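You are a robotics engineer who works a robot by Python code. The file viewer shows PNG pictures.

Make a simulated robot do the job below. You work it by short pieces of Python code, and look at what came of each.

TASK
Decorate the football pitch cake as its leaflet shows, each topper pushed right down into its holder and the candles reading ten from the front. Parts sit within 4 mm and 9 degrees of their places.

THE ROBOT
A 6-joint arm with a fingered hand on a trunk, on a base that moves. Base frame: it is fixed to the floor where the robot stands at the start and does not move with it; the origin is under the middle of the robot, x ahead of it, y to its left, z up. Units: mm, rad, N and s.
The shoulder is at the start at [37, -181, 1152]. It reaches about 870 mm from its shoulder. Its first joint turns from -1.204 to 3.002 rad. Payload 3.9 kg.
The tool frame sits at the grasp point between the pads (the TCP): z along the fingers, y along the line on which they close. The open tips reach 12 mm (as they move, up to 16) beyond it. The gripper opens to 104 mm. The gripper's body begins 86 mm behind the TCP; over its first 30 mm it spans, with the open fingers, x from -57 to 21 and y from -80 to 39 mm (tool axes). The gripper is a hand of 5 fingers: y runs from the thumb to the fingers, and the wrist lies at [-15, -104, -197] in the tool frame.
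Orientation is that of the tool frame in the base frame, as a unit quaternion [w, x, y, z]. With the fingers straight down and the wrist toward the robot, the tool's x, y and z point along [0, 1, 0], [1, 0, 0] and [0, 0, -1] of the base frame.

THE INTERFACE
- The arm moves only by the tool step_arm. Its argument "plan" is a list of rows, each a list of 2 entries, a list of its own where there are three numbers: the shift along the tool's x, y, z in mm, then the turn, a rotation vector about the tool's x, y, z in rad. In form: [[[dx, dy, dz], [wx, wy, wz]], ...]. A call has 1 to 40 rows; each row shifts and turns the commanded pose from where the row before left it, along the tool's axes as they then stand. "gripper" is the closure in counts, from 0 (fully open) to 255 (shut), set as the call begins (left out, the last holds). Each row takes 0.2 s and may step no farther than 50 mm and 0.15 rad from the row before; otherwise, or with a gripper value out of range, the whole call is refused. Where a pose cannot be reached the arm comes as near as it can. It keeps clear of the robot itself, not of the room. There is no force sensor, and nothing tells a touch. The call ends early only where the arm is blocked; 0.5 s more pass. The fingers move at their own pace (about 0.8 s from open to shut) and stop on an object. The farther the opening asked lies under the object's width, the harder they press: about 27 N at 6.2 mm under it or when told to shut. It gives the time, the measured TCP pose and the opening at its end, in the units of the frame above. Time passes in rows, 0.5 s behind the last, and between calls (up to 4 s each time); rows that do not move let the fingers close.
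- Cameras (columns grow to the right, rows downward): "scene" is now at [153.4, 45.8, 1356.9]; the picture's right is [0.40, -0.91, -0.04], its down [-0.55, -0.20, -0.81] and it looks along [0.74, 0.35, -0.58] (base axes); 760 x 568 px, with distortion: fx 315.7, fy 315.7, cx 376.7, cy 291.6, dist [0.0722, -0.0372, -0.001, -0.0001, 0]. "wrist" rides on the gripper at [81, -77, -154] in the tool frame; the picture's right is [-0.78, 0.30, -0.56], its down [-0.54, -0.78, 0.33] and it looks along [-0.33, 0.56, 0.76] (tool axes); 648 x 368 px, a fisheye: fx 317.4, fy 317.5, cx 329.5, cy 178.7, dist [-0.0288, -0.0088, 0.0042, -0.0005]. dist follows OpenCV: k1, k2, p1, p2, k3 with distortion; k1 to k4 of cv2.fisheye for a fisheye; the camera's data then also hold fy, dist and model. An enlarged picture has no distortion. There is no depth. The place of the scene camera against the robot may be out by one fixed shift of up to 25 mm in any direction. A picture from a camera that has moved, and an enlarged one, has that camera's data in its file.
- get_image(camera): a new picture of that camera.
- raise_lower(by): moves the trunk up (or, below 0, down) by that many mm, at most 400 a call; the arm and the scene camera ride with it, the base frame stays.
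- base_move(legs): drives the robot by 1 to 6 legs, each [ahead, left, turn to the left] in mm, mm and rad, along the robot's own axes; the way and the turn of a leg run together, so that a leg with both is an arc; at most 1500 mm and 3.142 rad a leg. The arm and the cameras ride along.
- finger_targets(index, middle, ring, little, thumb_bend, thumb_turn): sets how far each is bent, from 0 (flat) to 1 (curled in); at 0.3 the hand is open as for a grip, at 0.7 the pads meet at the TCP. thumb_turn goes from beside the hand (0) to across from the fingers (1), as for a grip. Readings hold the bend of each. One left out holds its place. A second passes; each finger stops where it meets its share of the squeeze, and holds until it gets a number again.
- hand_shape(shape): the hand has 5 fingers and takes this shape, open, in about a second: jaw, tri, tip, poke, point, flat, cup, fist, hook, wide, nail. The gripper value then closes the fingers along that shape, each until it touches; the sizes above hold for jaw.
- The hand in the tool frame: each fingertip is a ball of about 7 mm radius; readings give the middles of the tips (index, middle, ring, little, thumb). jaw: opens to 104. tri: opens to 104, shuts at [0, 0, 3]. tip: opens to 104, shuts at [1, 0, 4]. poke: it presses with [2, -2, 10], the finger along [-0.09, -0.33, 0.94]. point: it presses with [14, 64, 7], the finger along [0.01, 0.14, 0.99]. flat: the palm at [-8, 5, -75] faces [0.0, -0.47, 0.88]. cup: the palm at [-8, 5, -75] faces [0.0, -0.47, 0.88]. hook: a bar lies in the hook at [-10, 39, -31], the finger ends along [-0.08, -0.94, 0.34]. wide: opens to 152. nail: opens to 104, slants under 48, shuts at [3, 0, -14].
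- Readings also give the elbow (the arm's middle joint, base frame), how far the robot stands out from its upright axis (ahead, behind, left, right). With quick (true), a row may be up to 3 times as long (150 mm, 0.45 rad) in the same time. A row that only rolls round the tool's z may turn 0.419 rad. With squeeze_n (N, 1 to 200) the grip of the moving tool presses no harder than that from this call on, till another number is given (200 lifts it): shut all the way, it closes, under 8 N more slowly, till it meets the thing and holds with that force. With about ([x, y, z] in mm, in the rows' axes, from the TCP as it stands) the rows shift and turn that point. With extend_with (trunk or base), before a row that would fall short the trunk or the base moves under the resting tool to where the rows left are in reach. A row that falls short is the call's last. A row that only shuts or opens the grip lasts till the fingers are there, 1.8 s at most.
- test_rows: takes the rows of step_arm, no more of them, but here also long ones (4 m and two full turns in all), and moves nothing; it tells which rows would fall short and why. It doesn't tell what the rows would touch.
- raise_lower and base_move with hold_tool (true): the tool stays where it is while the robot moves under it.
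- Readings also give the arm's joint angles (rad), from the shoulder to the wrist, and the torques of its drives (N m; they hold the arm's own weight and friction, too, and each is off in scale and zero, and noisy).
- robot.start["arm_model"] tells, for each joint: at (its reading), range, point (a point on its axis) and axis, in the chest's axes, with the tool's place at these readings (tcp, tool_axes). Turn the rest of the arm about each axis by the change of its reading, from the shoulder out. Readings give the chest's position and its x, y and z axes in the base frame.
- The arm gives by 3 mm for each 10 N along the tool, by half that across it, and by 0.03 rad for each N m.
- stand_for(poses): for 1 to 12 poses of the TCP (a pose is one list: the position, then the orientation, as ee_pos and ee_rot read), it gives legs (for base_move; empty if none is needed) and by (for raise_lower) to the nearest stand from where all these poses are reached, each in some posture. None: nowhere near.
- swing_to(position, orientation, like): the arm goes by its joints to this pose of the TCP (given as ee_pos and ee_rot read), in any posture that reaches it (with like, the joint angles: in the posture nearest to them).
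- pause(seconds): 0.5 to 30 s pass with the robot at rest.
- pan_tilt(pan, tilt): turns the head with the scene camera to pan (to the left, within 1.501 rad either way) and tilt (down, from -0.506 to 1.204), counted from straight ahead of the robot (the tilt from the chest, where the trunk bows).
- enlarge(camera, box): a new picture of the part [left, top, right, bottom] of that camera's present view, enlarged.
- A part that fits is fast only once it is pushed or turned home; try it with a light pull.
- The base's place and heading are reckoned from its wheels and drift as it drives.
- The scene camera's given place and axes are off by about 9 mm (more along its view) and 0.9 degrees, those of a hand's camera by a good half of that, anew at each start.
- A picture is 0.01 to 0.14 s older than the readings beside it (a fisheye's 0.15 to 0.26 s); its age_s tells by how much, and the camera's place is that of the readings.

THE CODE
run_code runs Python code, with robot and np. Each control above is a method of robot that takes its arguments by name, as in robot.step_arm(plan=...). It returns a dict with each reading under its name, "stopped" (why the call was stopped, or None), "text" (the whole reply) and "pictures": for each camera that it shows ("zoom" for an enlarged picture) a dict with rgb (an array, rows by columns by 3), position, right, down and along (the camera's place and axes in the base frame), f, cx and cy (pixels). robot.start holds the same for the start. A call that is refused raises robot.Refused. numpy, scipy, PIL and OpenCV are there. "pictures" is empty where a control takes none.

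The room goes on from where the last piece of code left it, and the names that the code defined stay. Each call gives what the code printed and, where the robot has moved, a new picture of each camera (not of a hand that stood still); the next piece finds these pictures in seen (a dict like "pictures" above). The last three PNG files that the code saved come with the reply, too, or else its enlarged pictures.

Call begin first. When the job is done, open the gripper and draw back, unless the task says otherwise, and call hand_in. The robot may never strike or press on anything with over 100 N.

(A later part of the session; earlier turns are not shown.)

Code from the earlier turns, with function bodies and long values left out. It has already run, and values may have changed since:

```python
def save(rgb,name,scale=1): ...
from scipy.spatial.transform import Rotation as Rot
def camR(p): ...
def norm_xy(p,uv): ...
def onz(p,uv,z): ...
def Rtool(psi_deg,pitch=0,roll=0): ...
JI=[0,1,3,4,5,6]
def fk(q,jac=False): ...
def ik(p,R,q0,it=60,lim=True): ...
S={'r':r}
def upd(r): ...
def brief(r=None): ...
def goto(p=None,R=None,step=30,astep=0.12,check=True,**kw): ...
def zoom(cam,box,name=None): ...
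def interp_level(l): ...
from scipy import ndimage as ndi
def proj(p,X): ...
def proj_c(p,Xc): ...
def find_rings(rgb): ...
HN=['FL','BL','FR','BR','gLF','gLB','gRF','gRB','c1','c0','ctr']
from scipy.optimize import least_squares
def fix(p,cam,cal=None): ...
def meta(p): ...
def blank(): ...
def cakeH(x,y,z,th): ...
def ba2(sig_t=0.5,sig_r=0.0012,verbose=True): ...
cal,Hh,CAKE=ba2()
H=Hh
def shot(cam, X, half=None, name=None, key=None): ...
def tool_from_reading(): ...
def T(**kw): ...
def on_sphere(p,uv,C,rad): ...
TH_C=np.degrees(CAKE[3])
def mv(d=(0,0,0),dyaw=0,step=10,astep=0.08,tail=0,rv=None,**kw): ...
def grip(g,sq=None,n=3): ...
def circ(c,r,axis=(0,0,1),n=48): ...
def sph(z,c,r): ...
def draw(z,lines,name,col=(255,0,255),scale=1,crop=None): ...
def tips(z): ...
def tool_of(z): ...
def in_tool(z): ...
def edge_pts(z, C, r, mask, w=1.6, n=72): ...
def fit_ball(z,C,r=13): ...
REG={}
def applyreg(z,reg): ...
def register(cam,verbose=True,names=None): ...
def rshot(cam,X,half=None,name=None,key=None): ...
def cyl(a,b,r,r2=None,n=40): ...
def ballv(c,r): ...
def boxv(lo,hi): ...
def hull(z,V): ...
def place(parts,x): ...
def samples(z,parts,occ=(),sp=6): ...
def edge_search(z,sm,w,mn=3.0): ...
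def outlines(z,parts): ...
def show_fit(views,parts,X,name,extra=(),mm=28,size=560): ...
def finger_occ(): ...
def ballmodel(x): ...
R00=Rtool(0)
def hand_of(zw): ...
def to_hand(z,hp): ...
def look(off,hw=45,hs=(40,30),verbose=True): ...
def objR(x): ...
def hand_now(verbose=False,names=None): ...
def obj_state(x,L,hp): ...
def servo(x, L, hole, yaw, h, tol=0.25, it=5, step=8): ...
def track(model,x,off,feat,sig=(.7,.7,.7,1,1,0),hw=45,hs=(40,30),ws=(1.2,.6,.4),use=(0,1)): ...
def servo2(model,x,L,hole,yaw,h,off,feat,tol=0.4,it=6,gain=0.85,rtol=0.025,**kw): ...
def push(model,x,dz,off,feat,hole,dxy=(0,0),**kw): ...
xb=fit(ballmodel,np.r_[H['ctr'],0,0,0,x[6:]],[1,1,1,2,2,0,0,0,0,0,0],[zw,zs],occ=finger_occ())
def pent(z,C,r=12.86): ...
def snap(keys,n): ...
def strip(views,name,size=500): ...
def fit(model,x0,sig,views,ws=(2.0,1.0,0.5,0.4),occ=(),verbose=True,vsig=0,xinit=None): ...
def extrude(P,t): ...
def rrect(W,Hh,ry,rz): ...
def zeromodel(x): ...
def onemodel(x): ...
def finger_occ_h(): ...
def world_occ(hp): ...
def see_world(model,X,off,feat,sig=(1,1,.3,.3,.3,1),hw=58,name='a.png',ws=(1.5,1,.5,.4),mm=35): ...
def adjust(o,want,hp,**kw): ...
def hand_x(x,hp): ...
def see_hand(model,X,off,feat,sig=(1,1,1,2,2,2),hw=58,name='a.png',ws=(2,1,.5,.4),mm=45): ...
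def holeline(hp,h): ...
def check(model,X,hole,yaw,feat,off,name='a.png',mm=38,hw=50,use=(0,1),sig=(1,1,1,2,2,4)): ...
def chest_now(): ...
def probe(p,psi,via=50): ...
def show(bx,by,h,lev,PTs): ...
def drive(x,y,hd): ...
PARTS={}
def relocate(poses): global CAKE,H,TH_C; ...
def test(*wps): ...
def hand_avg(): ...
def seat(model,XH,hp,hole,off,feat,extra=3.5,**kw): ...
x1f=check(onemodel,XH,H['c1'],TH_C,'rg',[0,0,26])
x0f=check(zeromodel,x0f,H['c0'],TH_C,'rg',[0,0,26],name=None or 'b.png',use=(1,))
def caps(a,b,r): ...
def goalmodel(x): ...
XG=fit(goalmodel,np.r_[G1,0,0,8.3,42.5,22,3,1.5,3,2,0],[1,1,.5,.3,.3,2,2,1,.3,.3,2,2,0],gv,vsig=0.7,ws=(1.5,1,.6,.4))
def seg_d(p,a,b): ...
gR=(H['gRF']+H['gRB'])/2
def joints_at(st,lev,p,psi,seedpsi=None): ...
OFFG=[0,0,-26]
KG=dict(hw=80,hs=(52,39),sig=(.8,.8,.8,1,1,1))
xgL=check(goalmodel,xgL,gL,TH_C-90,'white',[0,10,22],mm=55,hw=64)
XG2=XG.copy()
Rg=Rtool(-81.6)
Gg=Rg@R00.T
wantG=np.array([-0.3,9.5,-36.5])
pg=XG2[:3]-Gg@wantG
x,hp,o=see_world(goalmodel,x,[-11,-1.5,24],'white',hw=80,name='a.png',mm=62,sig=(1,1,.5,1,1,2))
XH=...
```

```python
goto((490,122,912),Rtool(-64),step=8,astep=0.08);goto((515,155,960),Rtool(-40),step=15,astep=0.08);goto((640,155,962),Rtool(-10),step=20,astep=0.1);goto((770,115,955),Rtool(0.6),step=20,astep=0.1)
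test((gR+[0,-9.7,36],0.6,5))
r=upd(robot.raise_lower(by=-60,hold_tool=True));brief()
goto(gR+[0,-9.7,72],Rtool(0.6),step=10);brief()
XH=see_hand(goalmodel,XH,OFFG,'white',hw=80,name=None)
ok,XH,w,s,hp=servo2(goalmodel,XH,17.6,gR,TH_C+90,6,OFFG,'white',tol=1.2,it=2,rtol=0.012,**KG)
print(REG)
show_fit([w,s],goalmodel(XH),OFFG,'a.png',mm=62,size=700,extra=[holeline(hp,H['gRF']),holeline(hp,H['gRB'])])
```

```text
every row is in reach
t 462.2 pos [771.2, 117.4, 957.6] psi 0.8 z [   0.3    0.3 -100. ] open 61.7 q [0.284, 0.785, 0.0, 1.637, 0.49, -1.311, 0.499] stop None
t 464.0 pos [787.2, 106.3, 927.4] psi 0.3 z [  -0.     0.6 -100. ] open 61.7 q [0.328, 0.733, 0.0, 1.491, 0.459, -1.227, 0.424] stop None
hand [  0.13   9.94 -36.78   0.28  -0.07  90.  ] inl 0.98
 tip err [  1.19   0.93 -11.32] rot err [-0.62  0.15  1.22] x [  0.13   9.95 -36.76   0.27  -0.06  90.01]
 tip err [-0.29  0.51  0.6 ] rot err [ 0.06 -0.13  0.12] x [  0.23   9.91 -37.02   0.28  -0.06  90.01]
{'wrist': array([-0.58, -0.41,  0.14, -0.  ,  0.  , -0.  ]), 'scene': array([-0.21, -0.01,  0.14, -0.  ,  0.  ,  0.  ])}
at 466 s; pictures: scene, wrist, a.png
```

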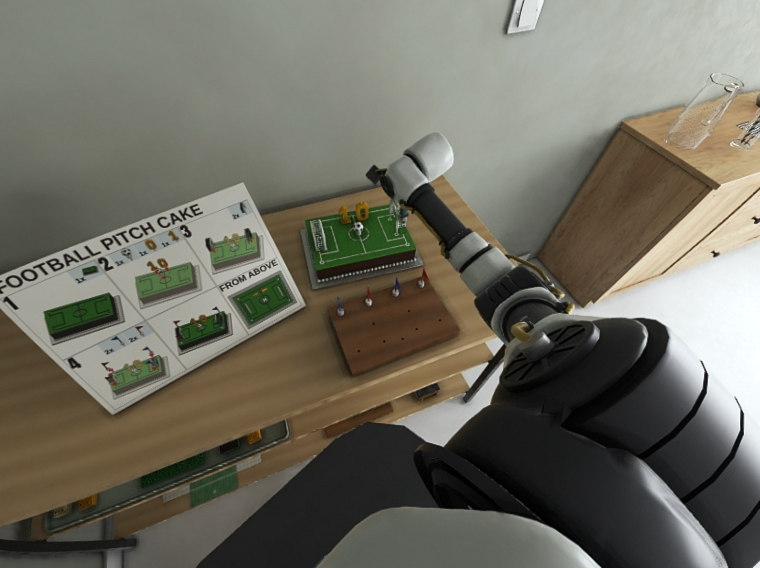

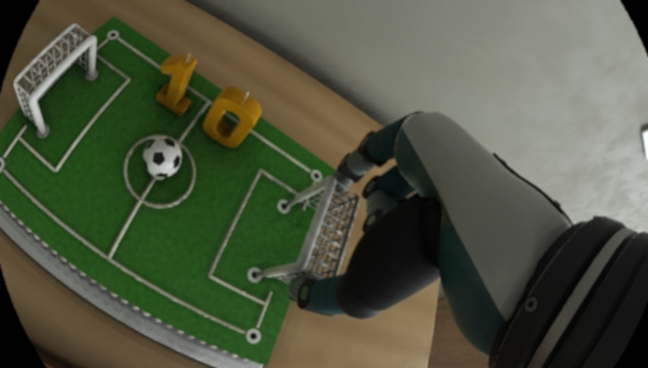

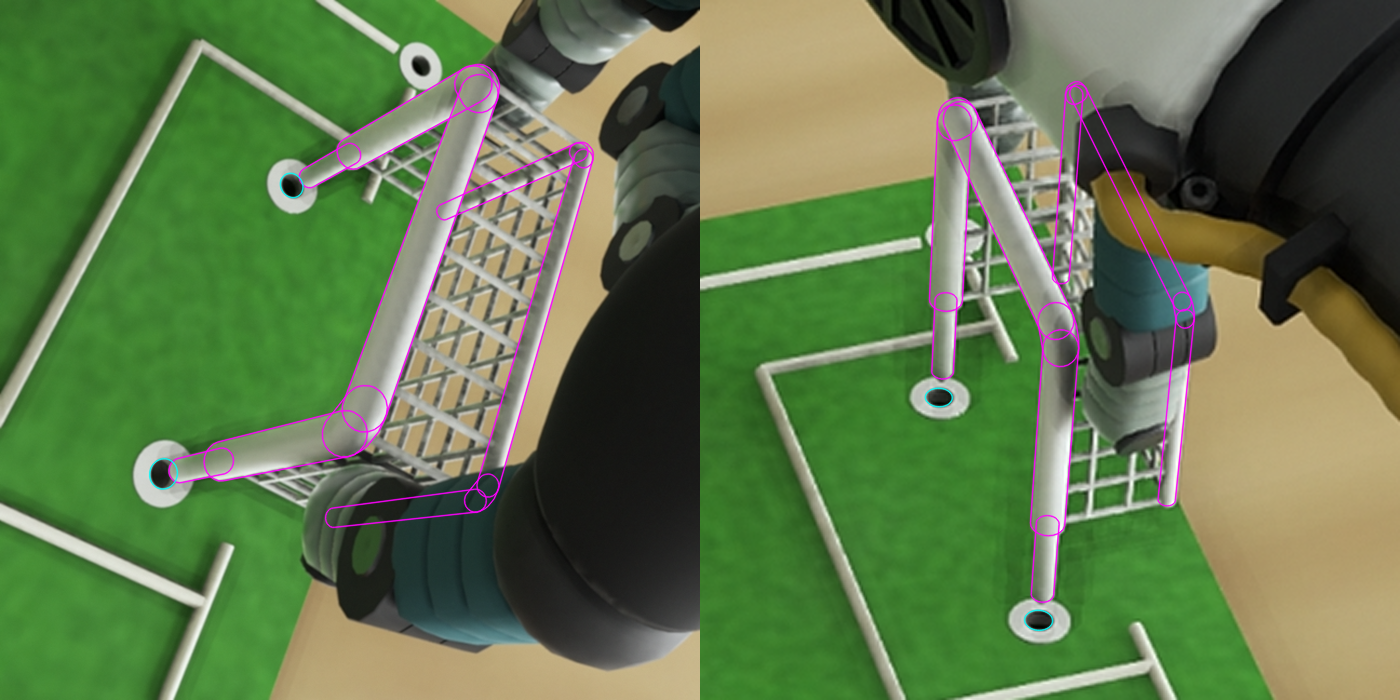

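```python
KG['use']=(0,1)
def seat(model,XH,hp,hole,off,feat,extra=3.5,thr=0.8,**kw):
    for i in range(7):
        o,Ro,_=obj_state(XH,0,hp);hgt=o[2]-hole[2];e=np.clip((hole-o)[:2]*0.5,-.5,.5)
        if hgt<=thr:break
        dz=min(5,hgt+0.3)
        XH,w,s,hp=push(model,XH,dz,off,feat,hole,dxy=e,**kw)
        if obj_state(XH,0,hp)[0][2]-hole[2]>hgt-0.25*dz: print('not sinking');return XH,w,s,hp,False
    for dz in(extra/2,extra/2): XH,w,s,hp=push(model,XH,dz,off,feat,hole,**kw)
    return XH,w,s,hp,True
ok,XH,w,s,hp=servo2(goalmodel,XH,17.6,gR,TH_C+90,1.8,OFFG,'white',tol=0.5,it=8,gain=0.6,rtol=0.014,**KG)
if ok:
    z0_=hp[0][2];mv([0,0,-6],step=1.5,tail=1);XH[12]=0
    XH,w,s,hp=track(goalmodel,XH,OFFG,'white',**KG);o,Ro,tip=obj_state(XH,17.6,hp);print('hand dz',hp[0][2]-z0_,'x',XH[:6],'tip',tip-gR,'axis',Ro[:,2]*57.3)
    if tip[2]-gR[2]<-2.5:
        XH,w,s,hp,ok=seat(goalmodel,XH,hp,gR,OFFG,'white',extra=4,thr=1.2,**KG)
        print('pull test')
        for dz in(-4,-1.5,-1.5): XH,w,s,hp=push(goalmodel,XH,dz,OFFG,'white',gR,**KG)
show_fit([w,s],goalmodel(XH),OFFG,'a.png',mm=55,size=700,extra=[holeline(hp,H['gRF']),holeline(hp,H['gRB'])])
```

```text
tip err [-0.32  0.61 -3.55] rot err [ 0.07 -0.08  0.08] x [  0.25   9.9  -37.06   0.28  -0.11  90.04]
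 tip err [-0.14 -0.08 -0.31] rot err [ 0.25 -0.11 -0.03] x [  0.59   9.53 -37.56   0.13  -0.26  90.15]
hand dz -6.664811230518239 x [  0.12  10.   -36.86   0.34  -0.01  90.03] tip [-0.57 -0.44 -3.86] axis [ 0.18  0.07 57.3 ]
cmd -5 hand z 902.01 x [  0.59   9.53 -37.43   0.11  -0.27  90.12] base [-0.39 -1.19  8.27] axis [-0.02  0.16] yaw 91.6 tq [11.45, 10.56, -1.41, 6.55]
cmd -5 hand z 897.88 x [  0.04  10.16 -36.64   0.44  -0.04  89.97] base [-0.97 -0.23  4.92] axis [ 0.12 -0.11] yaw 91.4 tq [11.25, 10.67, -1.27, 6.51]
cmd -5 hand z 893.03 x [  0.03  10.13 -36.35   0.38  -0.14  90.06] base [-0.15  0.35  0.38] axis [ 0.06 -0.13] yaw 91.6 tq [10.97, 10.5, -1.08, 5.6]
cmd -2.0 hand z 893.15 x [ -0.01  10.07 -35.98   0.36  -0.07  90.09] base [ 0.09 -0.14  0.85] axis [-0.06 -0.03] yaw 91.6 tq [9.3, 8.95, -0.96, 4.66]
cmd -2.0 hand z 892.98 x [ -0.1   10.35 -35.95   0.38  -0.09  89.49] base [0.49 0.22 0.69] axis [-0.05  0.05] yaw 91.0 tq [8.99, 8.29, -1.01, 5.01]
pull test
cmd 4 hand z 892.63 x [ -0.21  10.39 -36.02   0.57   0.03  89.94] base [-0.09  0.15  0.29] axis [ 0.22 -0.2 ] yaw 91.4 tq [10.69, 10.35, -1.26, 6.3]
cmd 1.5 hand z 892.72 x [ -0.18  10.32 -36.08   0.52   0.03  89.95] base [-0.03  0.12  0.33] axis [ 0.22 -0.15] yaw 91.5 tq [10.69, 10.18, -1.52, 6.04]
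cmd 1.5 hand z 894.44 x [ -0.22  10.05 -36.3    0.24   0.15  90.01] base [0.24 0.62 1.83] axis [0.33 0.08] yaw 91.4 tq [11.65, 10.51, -1.26, 6.92]
at 482 s; pictures: scene, wrist, a.png
```

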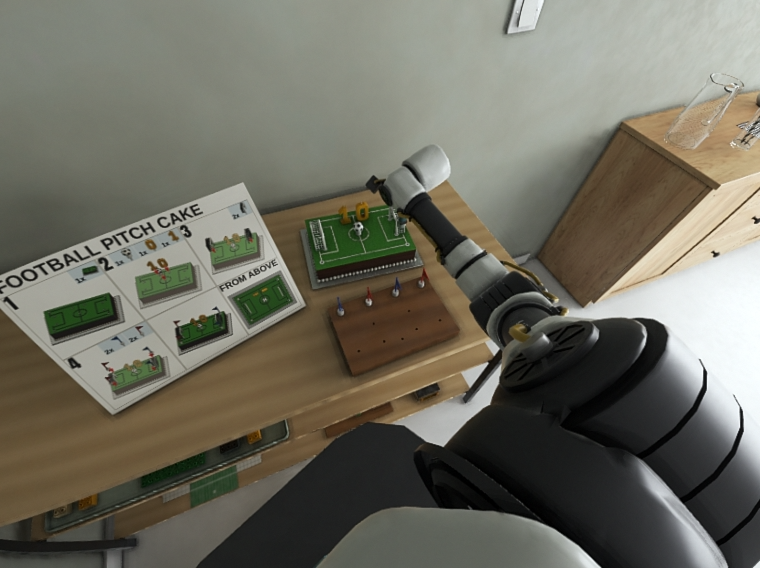

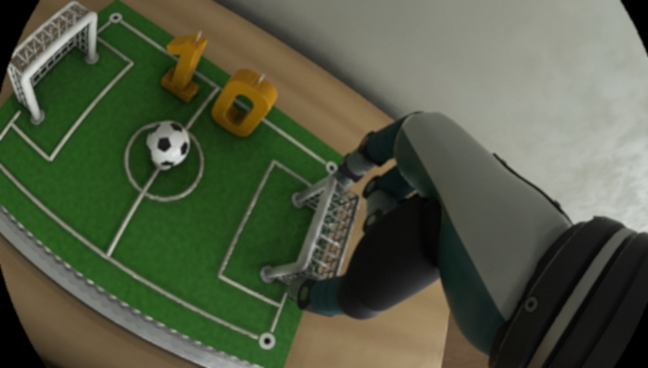

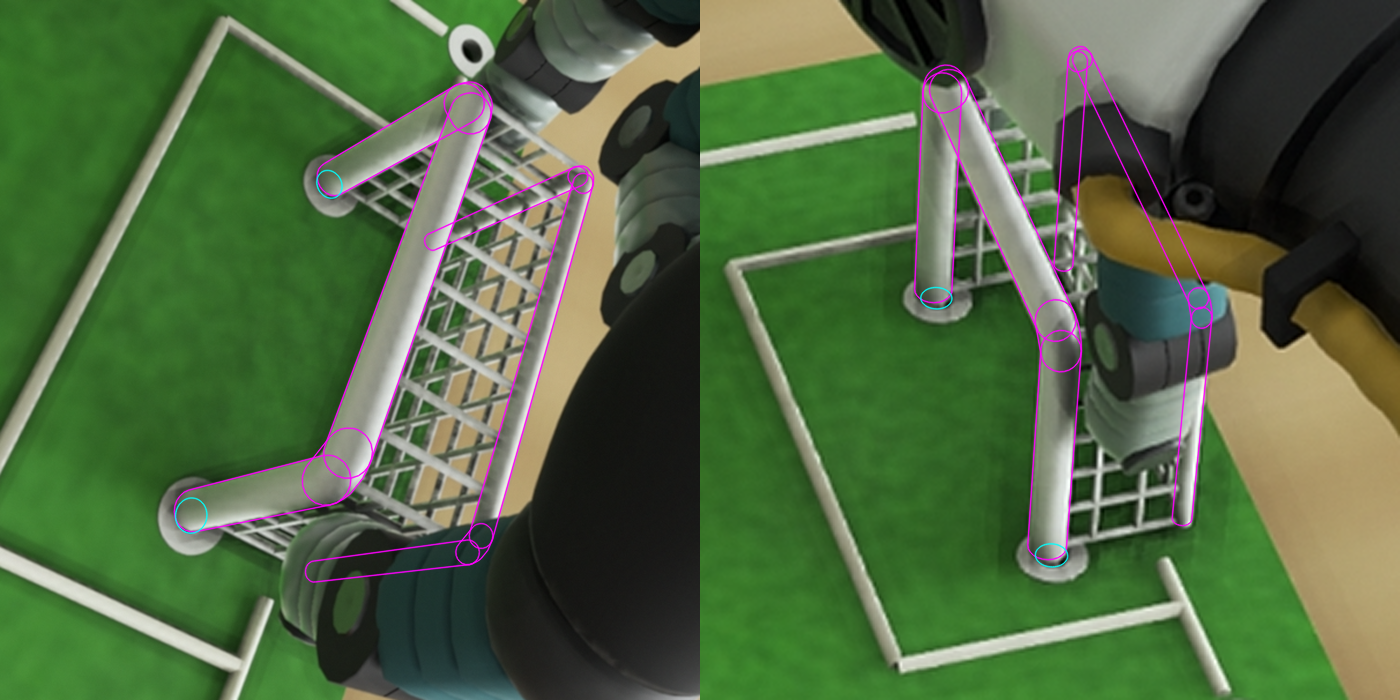

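```python
for dz in(2.5,3,2,2,2):
    o,Ro,_=obj_state(XH,0,hp)
    XH,w,s,hp=push(goalmodel,XH,dz,OFFG,'white',gR,dxy=(0,np.clip(-Ro[1,2]*20,-.5,.5)),**KG)
print('pull test')
for dz in(-6,-2,-1.5,-1.5):
    XH,w,s,hp=push(goalmodel,XH,dz,OFFG,'white',gR,**KG)
    if obj_state(XH,0,hp)[0][2]-gR[2]>1.5:break
show_fit([w,s],goalmodel(XH),OFFG,'a.png',mm=55,size=700,extra=[holeline(hp,H['gRF']),holeline(hp,H['gRB'])])
```

```text
cmd -2.5 hand z 893.32 x [  0.24   9.8  -36.5    0.21  -0.28  90.18] base [0.6  0.12 0.5 ] axis [-0.14  0.2 ] yaw 91.7 tq [10.85, 10.12, -1.62, 5.81]
cmd -3 hand z 891.42 x [ -0.83  10.66 -34.95   0.86   0.33  89.95] base [ 0.08 -0.02  0.15] axis [ 0.41 -0.51] yaw 91.4 tq [9.4, 8.92, -1.28, 5.23]
cmd -2 hand z 892.66 x [  0.21   9.71 -35.71   0.23  -0.1   90.26] base [ 0.92 -0.38  0.62] axis [-0.14  0.22] yaw 91.7 tq [8.15, 8.42, -1.23, 4.34]
cmd -2 hand z 890.80 x [ -0.77  10.43 -34.35   0.82   0.38  90.04] base [ 0.15 -0.05  0.11] axis [ 0.23 -0.32] yaw 91.6 tq [7.1, 7.47, -0.92, 4.03]
cmd -2 hand z 890.59 x [ -0.79  10.43 -34.2    0.84   0.43  90.04] base [ 0.17 -0.06  0.04] axis [ 0.23 -0.34] yaw 91.6 tq [5.96, 6.52, -1.23, 2.99]
pull test
cmd 6 hand z 890.82 x [ -1.31  11.19 -34.01   1.15   0.57  89.78] base [-0.62  0.12  0.48] axis [ 0.56 -0.73] yaw 91.2 tq [9.41, 8.17, -1.32, 5.57]
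cmd 2 hand z 891.19 x [ -0.99  10.67 -34.65   0.52   0.41  89.86] base [-0.49  0.09  0.22] axis [ 0.43 -0.11] yaw 91.3 tq [10.01, 9.19, -1.3, 6.03]
cmd 1.5 hand z 892.03 x [ -0.63  10.73 -35.22   0.66   0.11  89.64] base [-0.45  0.66  0.48] axis [ 0.29 -0.29] yaw 91.1 tq [11.46, 10.34, -1.36, 6.67]
cmd 1.5 hand z 893.48 x [ -0.67  10.21 -35.52  -0.31   0.14  89.61] base [-0.02  0.7   1.64] axis [0.26 0.69] yaw 91.0 tq [11.74, 10.12, -1.31, 6.88]
at 494 s; pictures: scene, wrist, a.png
```

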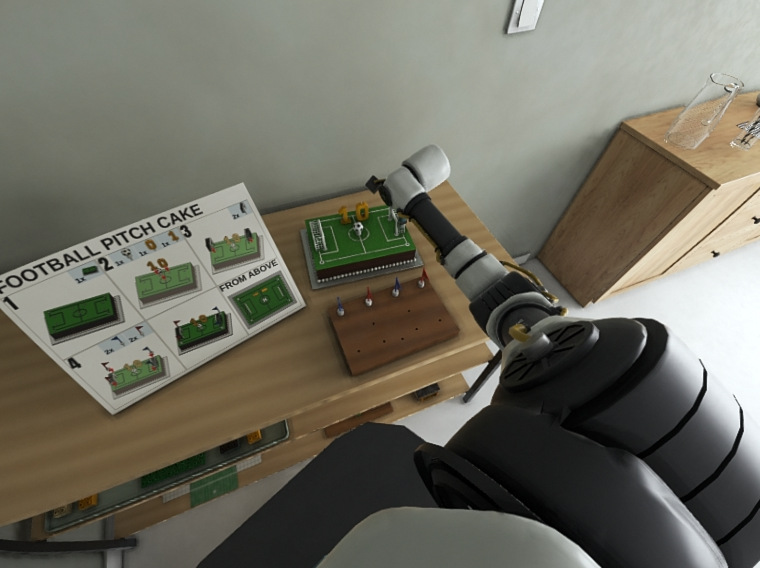

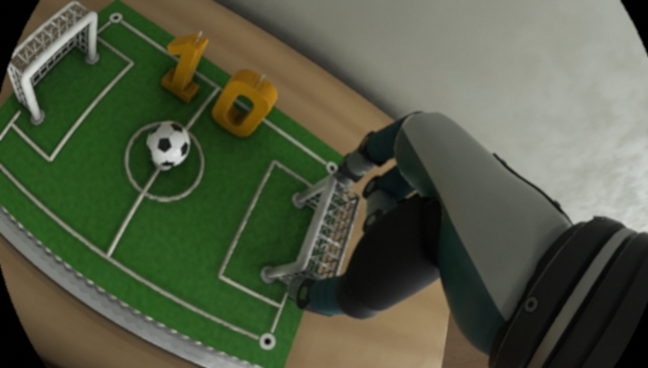

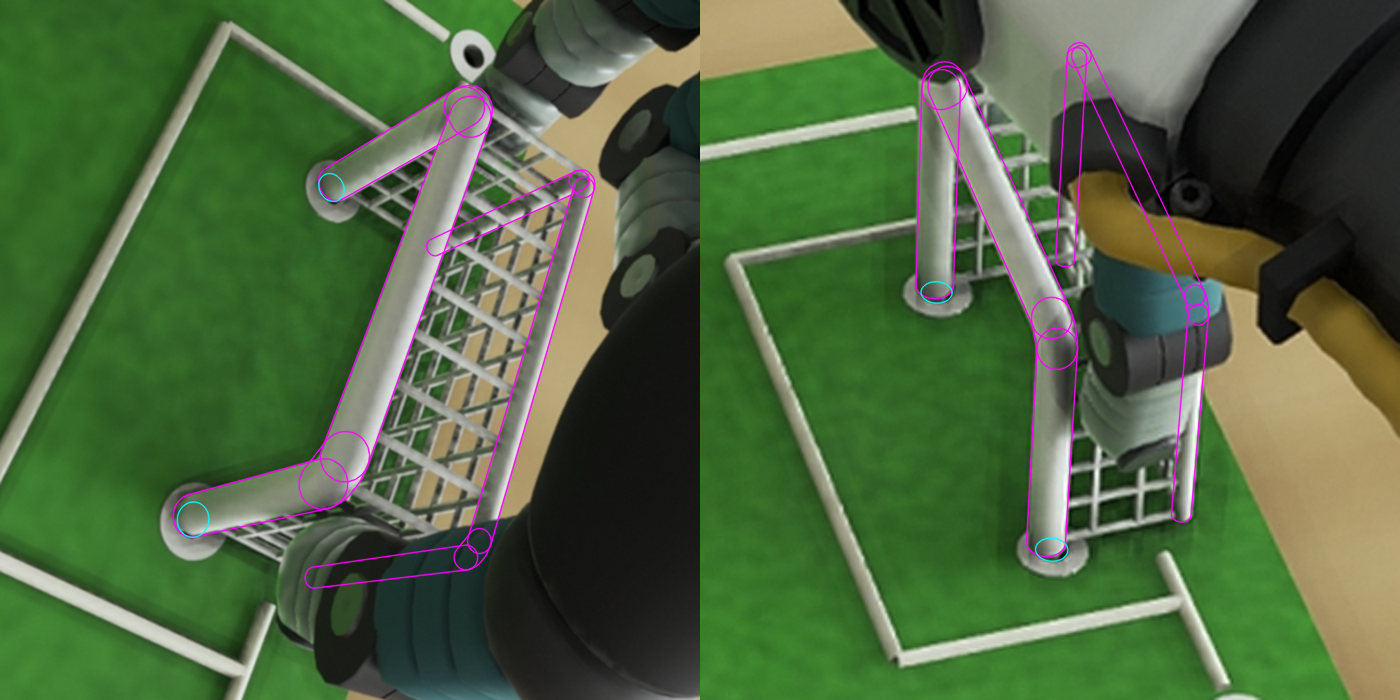

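```python
for dz in(3,3):
    XH,w,s,hp=push(goalmodel,XH,dz,OFFG,'white',gR,**KG)
mv([0,0,3],step=1.5,tail=1)
grip(70,n=4);upd(robot.pause(seconds=2))
def free_fit(model,X,hole,yaw,feat,off,hw=80,use=(0,1),name=None,mm=55):
    upd(robot.pause(seconds=0.5));register('wrist',False);register('scene',False)
    c=np.array(hole)+off;vs=[rshot('wrist',c,hw),rshot('scene',c,(48,36))];hp=hand_of(vs[0])
    for z in vs:z['feat']=feat
    sg=np.zeros(len(X));sg[:6]=(1,1,1,2,2,3)
    x=fit(model,np.r_[hole,0,0,yaw,X[6:]],sg,[vs[i] for i in use],occ=world_occ(hp),verbose=False,ws=(2.5,1.5,1,.5,.4))
    print('offset',x[:3]-hole,'tilt',x[3:5],'yaw err %.1f'%(x[5]-yaw),'inl %.2f'%S['inl'],'hand z %.1f'%hp[0][2],S['r']['joint torques'][:4])
    if name:show_fit(vs,model(x),c,name,mm=mm)
    return x
ff=lambda **k:free_fit(goalmodel,XH,gR,TH_C+90,'white',[0,-10,22],**k)
ff()
grip(255,4,n=9);ff()
for dz in(1.5,1.5,1.5):
    mv([0,0,dz],step=1,tail=1);x=ff(name='a.png')
    if x[2]-gR[2]>1.5:break
```

```text
cmd -3 hand z 892.63 x [ -0.19  10.12 -35.68   0.31  -0.15  89.82] base [0.33 0.56 0.63] axis [-0.02  0.06] yaw 91.4 tq [10.31, 9.56, -1.45, 6.41]
cmd -3 hand z 891.29 x [ -0.62  10.75 -34.69   0.68   0.22  89.64] base [-0.08  0.62  0.29] axis [ 0.34 -0.37] yaw 91.1 tq [8.79, 8.88, -1.51, 4.32]
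grip 77.2 [[-0.3, 45.2, 4.4], [-7.3, -3.9, -46.8], [-25.8, -6.8, -55.8], [-36.6, -8.7, -62.1], [-0.4, -46.7, 2.9]] None
offset [-0.21  0.59  0.9 ] tilt [0.33 0.3 ] yaw err -0.6 inl 0.96 hand z 891.4 [11.31, 10.34, -1.44, 6.93]
grip 63.3 [[0.3, 38.4, 4.0], [-8.0, -2.9, -54.4], [-25.0, -6.0, -62.0], [-35.7, -7.0, -68.3], [0.1, -38.4, 3.1]] None
offset [-1.3   0.62  1.15] tilt [0.51 0.2 ] yaw err -0.0 inl 0.96 hand z 891.4 [11.4, 10.41, -1.18, 6.63]
offset [-1.15  0.67  1.94] tilt [-1.09 -0.14] yaw err 0.1 inl 0.98 hand z 892.7 [11.66, 9.97, -1.3, 6.87]
at 506 s; pictures: scene, wrist, a.png
```

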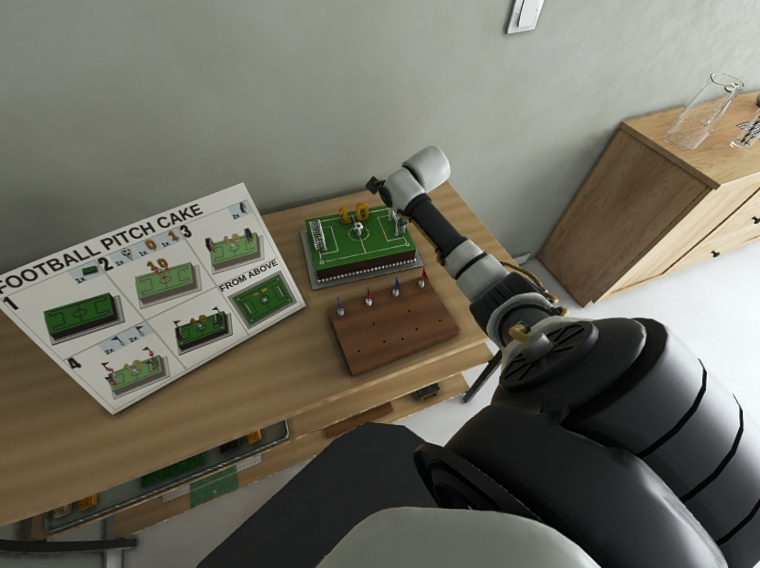

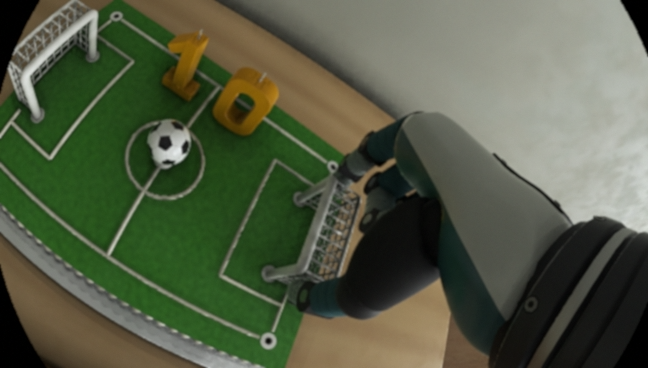

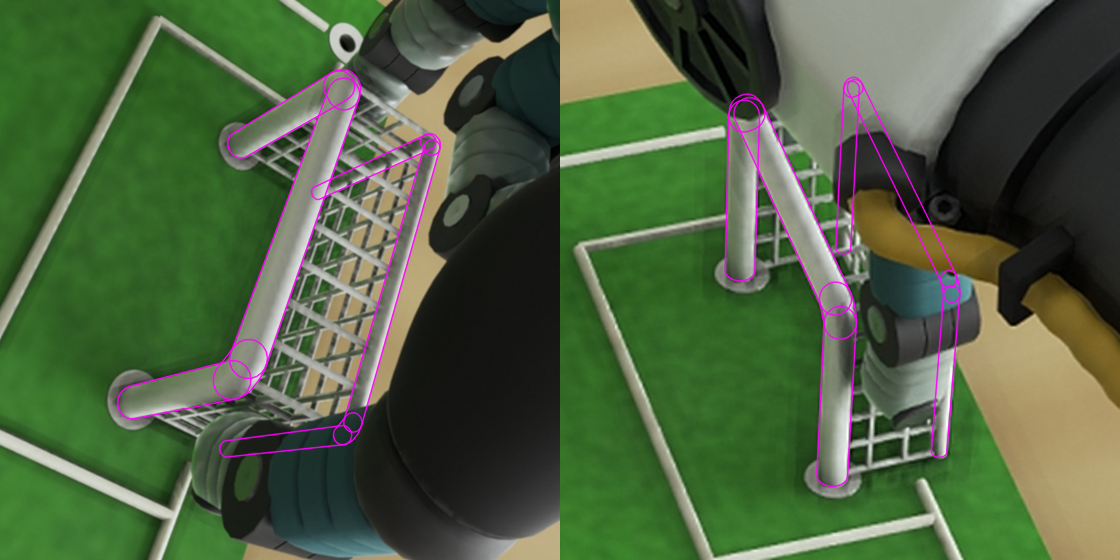

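```python
grip(255,12,n=3)
for dz in(2,2.5,2.5):
    mv([0,0,-dz],step=1.2,tail=1);x=ff()
mv([0,0,3],step=1.5,tail=1)
grip(60,n=4);ff()
mv([0,0,60],step=8,tail=1)
goto((740,150,975),Rtool(35),step=20);upd(robot.pause(seconds=0.5))
register('wrist');register('scene')
LV=[rshot('wrist',H['ctr']+[0,40,0],125),rshot('scene',H['ctr']+[0,0,10],(63,47))]
save(LV[0]['rgb'],'a.png');save(LV[1]['rgb'],'b.png')
```

```text
grip 60.8 [[-0.2, 36.4, 3.8], [-7.3, -3.1, -57.9], [-24.5, -4.9, -64.8], [-37.0, -5.9, -70.3], [0.4, -38.0, 3.0]] None
offset [-1.4   0.6   0.47] tilt [0.18 0.34] yaw err -0.9 inl 0.96 hand z 890.3 [10.78, 9.42, -1.12, 6.48]
offset [-1.39  0.6   0.47] tilt [0.35 0.35] yaw err -0.6 inl 0.94 hand z 890.0 [10.4, 9.11, -1.35, 5.05]
offset [-1.53  0.42  0.5 ] tilt [0.53 0.58] yaw err -0.6 inl 0.90 hand z 889.1 [8.68, 8.23, -0.91, 5.0]
grip 79.8 [[-0.5, 47.0, 4.8], [-8.1, -3.6, -47.7], [-25.1, -7.2, -55.7], [-37.6, -9.1, -62.1], [-0.6, -48.1, 3.7]] None
offset [-1.29 -0.03  0.96] tilt [0.16 0.25] yaw err 0.0 inl 0.97 hand z 888.4 [11.61, 10.5, -1.28, 6.66]
reg wrist ['FL', 'FR'] [ 0.36 -0.82  0.9 ] [-0.08 -0.03  0.19] res 0.25
reg scene ['FL', 'FR'] [-0.07 -0.15 -0.04] [-0.08  0.01  0.05] res 0.39
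at 518 s; pictures: scene, wrist, a.png, b.png
```

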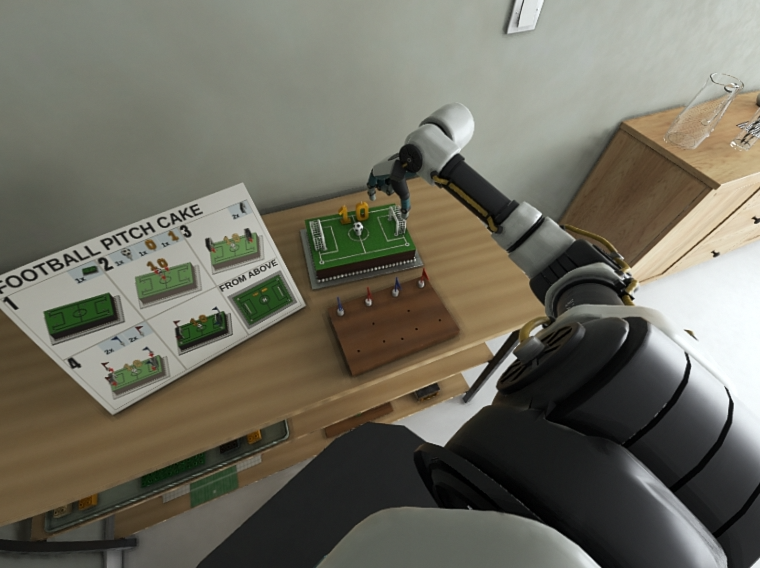

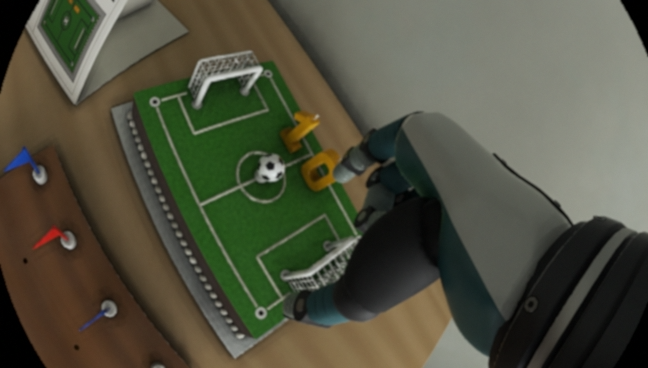

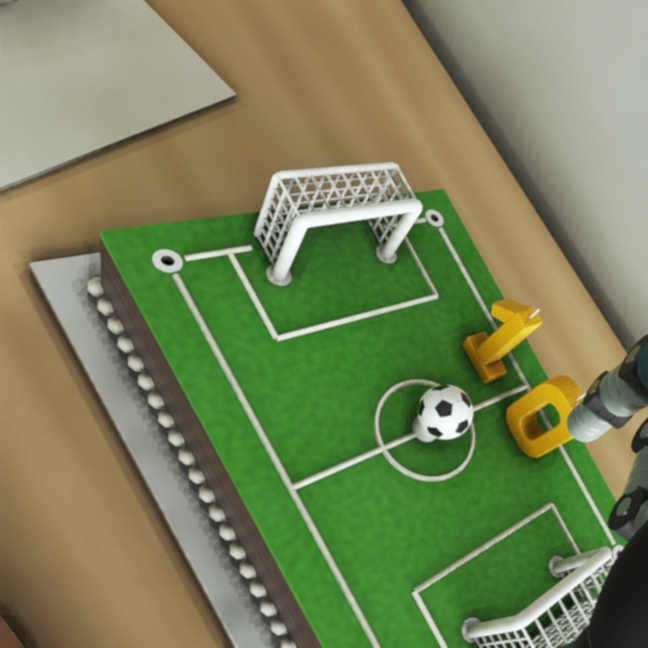

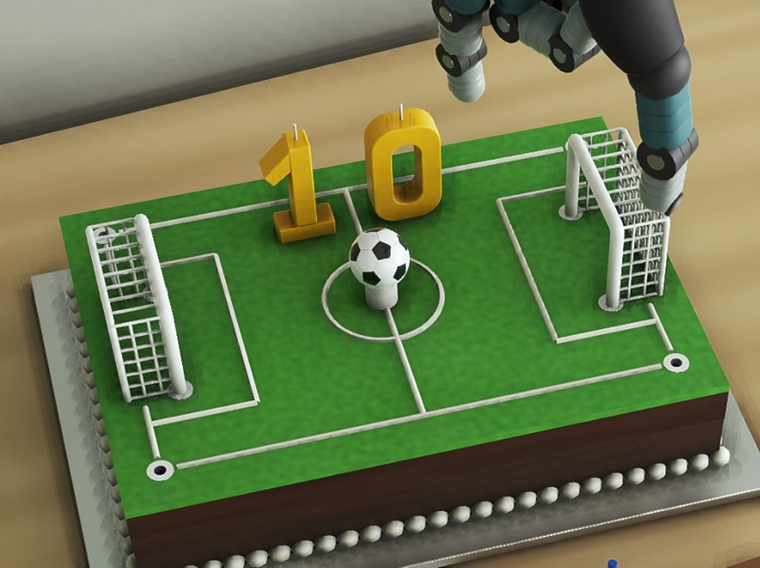

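```python
def cake_pt(u,v,h=0):
    x,y,z,th=CAKE;c,s=np.cos(th),np.sin(th);u=np.asarray(u,float);v=np.asarray(v,float)
    return np.stack([x+v*c+u*s,y+v*s-u*c,z+h+0*u],-1)
for n,uv in[('boxFL',(257,402)),('boxBL',(217,256)),('boxFR',(556,340)),('boxBR',(498,201)),('circL',(323,299)),('circR',(443,296)),('glineL',(146,408))]:
    X=onz(LV[1],uv,CAKE[2]+0.6)-CAKE[:3];th=CAKE[3];print(n,X[0]*np.sin(th)-X[1]*np.cos(th),X[0]*np.cos(th)+X[1]*np.sin(th))
LP_=np.array([0.5,26,66,46.])
def line_samples(lp):
    h,Rc,ub,vb=lp;P=[];T_=[]
    def seg(a,b,n):
        for t in np.linspace(0,1,n):P.append(np.array(a)*(1-t)+np.array(b)*t);T_.append(np.array(b,float)-a)
    for s in(-1,1):
        seg((-100,72*s),(100,72*s),41);seg((0,32*s),(0,66*s),8);seg((s*ub,-vb+5),(s*ub,vb-5),18)
        for q in(-1,1):
            seg((s*(ub+5),q*vb),(s*106,q*vb),8);seg((s*112,q*(vb+5)),(s*112,q*61),3)
    for a in np.radians(np.r_[np.arange(-75,76,10),np.arange(105,256,10)]):P.append(Rc*np.array([np.cos(a),np.sin(a)]));T_.append([-np.sin(a),np.cos(a)])
    P=np.array(P);T_=np.array(T_,float);T_/=np.linalg.norm(T_,axis=1,keepdims=True)
    return cake_pt(P[:,0],P[:,1],h),cake_pt(P[:,0]+T_[:,0],P[:,1]+T_[:,1],h)
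def line_obs(z,w=4.5):
    A,B_=line_samples(LP_);a=z['rgb'].astype(float);G=(a[...,1]-(a[...,0]+a[...,2])/2)/(a[...,1]+8);Bl=a[...,2]
    ua,ub=proj(z,A),proj(z,B_);hh,ww=G.shape;out={}
    for i in range(len(A)):
        dep=(A[i]-z['position'])@z['along']
        if dep<50 or not(10<ua[i,0]<ww-10 and 10<ua[i,1]<hh-10):continue
        t=ub[i]-ua[i];t/=np.linalg.norm(t);n=np.array([-t[1],t[0]]);ppm=z['f']/dep
        s=np.arange(-w*ppm,w*ppm,0.25);g=0;b=0
        for o in(-1,0,1):
            Q=ua[i]+o*t*1.5+np.outer(s,n);g=g+ndi.map_coordinates(G,[Q[:,1],Q[:,0]],order=1,mode='nearest')/3;b=b+ndi.map_coordinates(Bl,[Q[:,1],Q[:,0]],order=1,mode='nearest')/3
        k=max(2,len(s)//14)
        if g[:k].min()<0.33 or g[-k:].min()<0.33 or g.min()>0.16:continue
        m=g<(g.min()+(g[:k].mean()+g[-k:].mean())/2)/2;idx=np.nonzero(m)[0]
        if idx[-1]-idx[0]+1!=len(idx):continue
        wd=len(idx)*0.25/ppm
        if not 1.2<wd<3.4:continue
        c=ua[i]+n*s[idx].mean();out[i]=(norm_xy(z,c)[0],n,wd)
    return out
def gather(cam):
    p=robot.get_image(camera=cam)['pictures'][cam];q=fix(meta(p),cam);h,w=p['rgb'].shape[:2]
    uv=proj(q,line_samples(LP_)[0]);uv=uv[(uv[:,0]>0)&(uv[:,0]<(470 if cam=='wrist' else w))&(uv[:,1]>0)&(uv[:,1]<h)];L={};Rg_={}
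    if len(uv)==0:return q,L,Rg_
    lo=np.maximum(uv.min(0)-14,0);hi=np.minimum(uv.max(0)+14,[w,h]);n=np.ceil((hi-lo)/125).astype(int);st=(hi-lo)/n
    for i in range(n[0]):
        for j in range(n[1]):
            a=np.maximum(lo+st*[i,j]-9,0);b=np.minimum(lo+st*[i+1,j+1]+9,[w,h])
            if ((uv>a)&(uv<b)).all(1).sum()<2:continue
            z=fix(zoom(cam,[a[0],a[1],b[0],b[1]]),cam);L.update(line_obs(z))
            for cx,cy,_,_ in find_rings(z['rgb']):
                X=onz(z,(cx,cy),CAKE[2]);d={k:np.linalg.norm(X-H[k]) for k in HN};k=min(d,key=d.get)
                if d[k]<5:Rg_[k]=norm_xy(z,(cx,cy))[0]
    return q,L,Rg_
def reg_res(z,L,Rg_,cam,A):
    R=camR(z);o=[];sg=0.06 if cam=='wrist' else 0.12
    for k,xy in Rg_.items():
        Xc=R.T@(H[k]-z['position']);o.append((Xc[:2]/Xc[2]-xy)*Xc[2]/sg)
    if L:
        I=list(L);Xc=(A[I]-z['position'])@R;o.append(((Xc[:,:2]/Xc[:,2:]-np.array([L[i][0] for i in I]))*np.array([L[i][1] for i in I])).sum(1)*Xc[:,2]/(sg*3))
    return np.concatenate(o) if o else np.zeros(0)
GA=[('wrist',)+gather('wrist'),('scene',)+gather('scene')]
print([(g[0],len(g[2]),list(g[3])) for g in GA],np.median([v[2] for v in GA[0][2].values()]))
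blank()
```

```text
boxFL -65.84978569296813 -46.32837546323196
boxBL -64.98173131185389 44.447280055647894
boxFR 66.23364386596117 -46.075573126883725
boxBR 66.24443877837793 44.989766187421495
circL -25.32848554640112 5.369702936437162
circR 26.031396086709503 -7.11524228041918
glineL -111.50713777593975 -37.01390456884743
[('wrist', 178, ['FL', 'FR']), ('scene', 175, ['FR', 'FL'])] 2.8164910211934684
at 518 s; pictures: none, as the robot has not moved
```

```python
for pp,psi in[((790,130,965),0),((780,230,975),55)]:
    goto(pp,Rtool(psi),step=20);upd(robot.pause(seconds=0.7));GA+=[('wrist',)+gather('wrist'),('scene',)+gather('scene')]
print([(g[0],len(g[2]),list(g[3])) for g in GA])
def solve_cake(GA,lines=False):
    global CAKE,H,TH_C,LP_
    old=CAKE.copy();lp0=LP_.copy()
    def res(x):
        global CAKE,H
        CAKE=x[:4];H=cakeH(*CAKE);A=line_samples(x[4:8])[0]
        o=[reg_res(applyreg(g[1],x[8+6*i:14+6*i]),g[2],g[3],g[0],A) for i,g in enumerate(GA)]
        return np.r_[np.concatenate(o),(x[8:].reshape(-1,6)/[.6,.6,.6,.0012,.0012,.0012]).ravel(),(x[2]-old[2])/0.3,(x[4:8]-lp0)/(1 if lines else 0.001)]
    s=least_squares(res,np.r_[CAKE,LP_,np.zeros(6*len(GA))],x_scale='jac',loss='soft_l1',f_scale=2)
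    CAKE=s.x[:4].copy();LP_=s.x[4:8].copy();H=cakeH(*CAKE);TH_C=np.degrees(CAKE[3]);dth=CAKE[3]-old[3];Rz=Rot.from_euler('z',dth).as_matrix()
    print('cake',CAKE[:3],TH_C,'change',CAKE[:3]-old[:3],np.degrees(dth),'lines',LP_,'rms %.2f'%np.sqrt(np.mean(s.fun**2)))
    for k,v in PARTS.items():
        v[:3]=Rz@(v[:3]-old[:3])+CAKE[:3]
        if len(v)>5:v[5]+=np.degrees(dth)
solve_cake(GA,True)
def register(cam,verbose=True,names=None):
    q,L,Rg_=gather(cam);A=line_samples(LP_)[0]
    s=least_squares(lambda x:np.r_[reg_res(applyreg(q,x),L,Rg_,cam,A),x[:3]/0.7,x[3:]/0.0012],np.zeros(6),x_scale=[1,1,1,.002,.002,.002],loss='soft_l1',f_scale=2)
    REG[cam]=s.x;S['nreg_'+cam]=len(L)
    if verbose:print('reg',cam,len(L),list(Rg_),s.x[:3],np.degrees(s.x[3:]),'res %.2f'%np.sqrt(np.mean(s.fun**2)))
    return s.x
gL=(H['gLF']+H['gLB'])/2;gR=(H['gRF']+H['gRB'])/2
xgL=check(goalmodel,xgL,gL,TH_C-90,'white',[0,10,22],mm=55,hw=64)
goto((760,150,970),Rtool(20),step=20)
xgR=check(goalmodel,xgL,gR,TH_C+90,'white',[0,-10,22],mm=55,hw=64,name='b.png')
```

```text
[('wrist', 178, ['FL', 'FR']), ('scene', 175, ['FR', 'FL']), ('wrist', 180, ['FL', 'BL', 'BR', 'FR']), ('scene', 175, ['FR', 'FL']), ('wrist', 168, ['FL']), ('scene', 175, ['FR', 'FL'])]
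cake [786.32 213.25 856.09] 1.4238030366386991 change [-0.01  0.31 -0.16] -0.1922350682693588 lines [ 0.07 25.97 65.94 46.06] rms 0.25
reg wrist 168 ['FL'] [-0.68 -0.51 -0.07] [-0.02  0.03 -0.07] res 0.23
reg scene 175 ['FR', 'FL'] [-0.01 -0.01 -0.11] [-0.    0.01  0.01] res 0.16
offset [-0.01  0.24  0.73] tilt [0.02 0.09] yaw err 0.1 inl 0.98
reg wrist 182 ['FL', 'FR'] [0.69 1.83 0.36] [-0.07  0.    0.02] res 0.35
reg scene 175 ['FR', 'FL'] [-0.03 -0.04 -0.03] [-0.    0.02  0.01] res 0.16
offset [-0.53 -0.04  0.25] tilt [ 0.03 -0.02] yaw err 0.4 inl 0.97
at 526 s; pictures: scene, wrist, a.png, b.png
```

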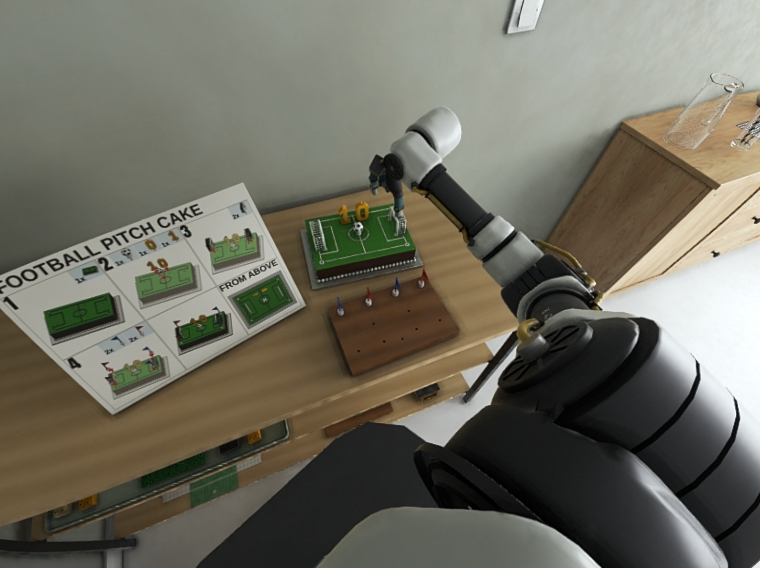

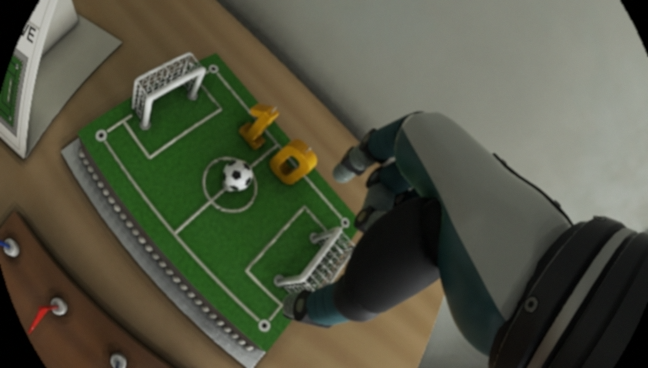

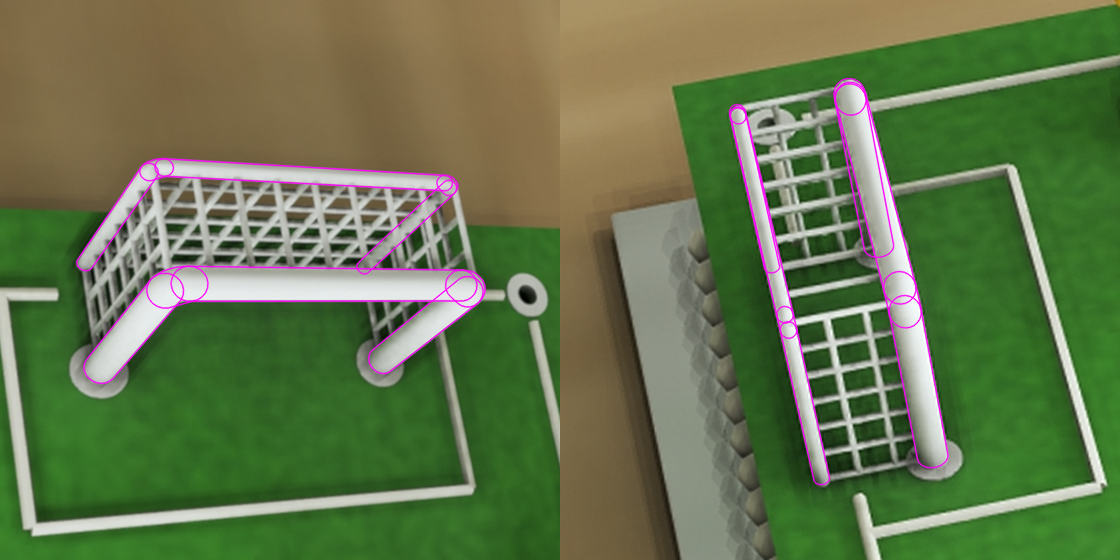

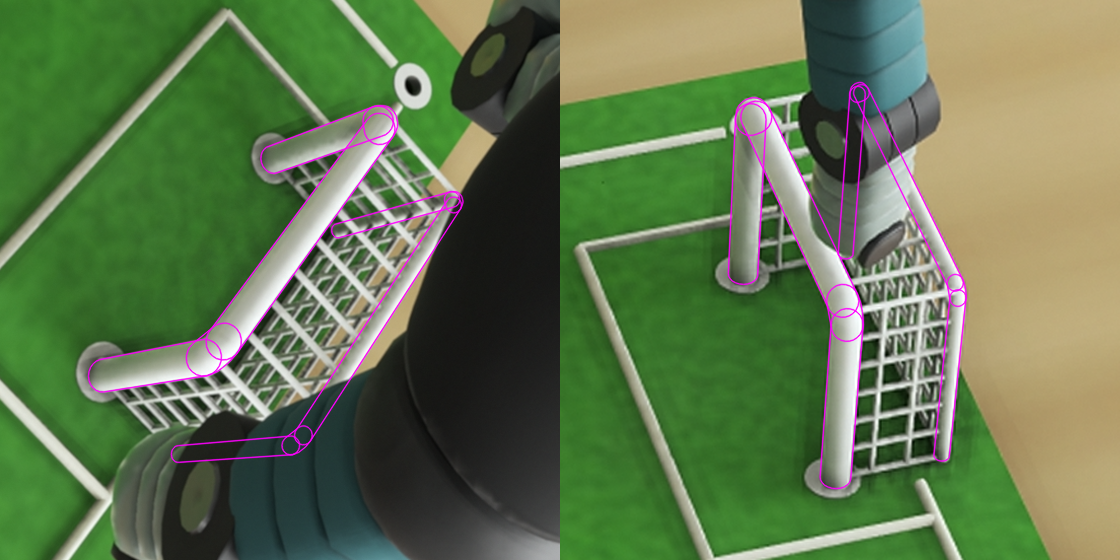

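```python
goto((790,170,975),Rtool(25),step=20)
xb=check(ballmodel,xb,H['ctr'],0,'white',[0,0,18],mm=28,hw=40,sig=(1,1,1,2,2,0))
x0f=check(zeromodel,x0f,H['c0'],TH_C,'rg',[0,0,26],name='b.png')
x1f=check(onemodel,x1f,H['c1'],TH_C,'rg',[0,0,26],name='c.png')
```

```text
reg wrist 184 ['FL', 'FR', 'BR'] [0.24 0.45 0.31] [-0.06  0.02 -0.01] res 0.25
reg scene 173 ['FR', 'FL'] [-0.06 -0.1  -0.04] [0.   0.01 0.01] res 0.17
offset [-0.09  0.45 -0.26] tilt [-0.08 -0.98] yaw err 0.0 inl 0.95
reg wrist 183 ['FL', 'BL', 'FR', 'BR'] [0.54 0.79 0.3 ] [-0.07  0.01 -0.02] res 0.26
reg scene 173 ['FR', 'FL'] [ 0.   -0.01 -0.06] [0.   0.01 0.01] res 0.16
offset [ 0.15  0.76 -0.34] tilt [0.76 0.64] yaw err 0.8 inl 0.95
reg wrist 183 ['FL', 'BL', 'FR', 'BR'] [0.55 0.86 0.26] [-0.07  0.02 -0.02] res 0.27
reg scene 173 ['FR', 'FL'] [-0.04 -0.03 -0.05] [0.   0.01 0.01] res 0.17
offset [-0.38 -0.62 -0.07] tilt [0.05 0.66] yaw err 0.2 inl 0.96
at 529 s; pictures: scene, wrist, a.png, b.png, c.png
```

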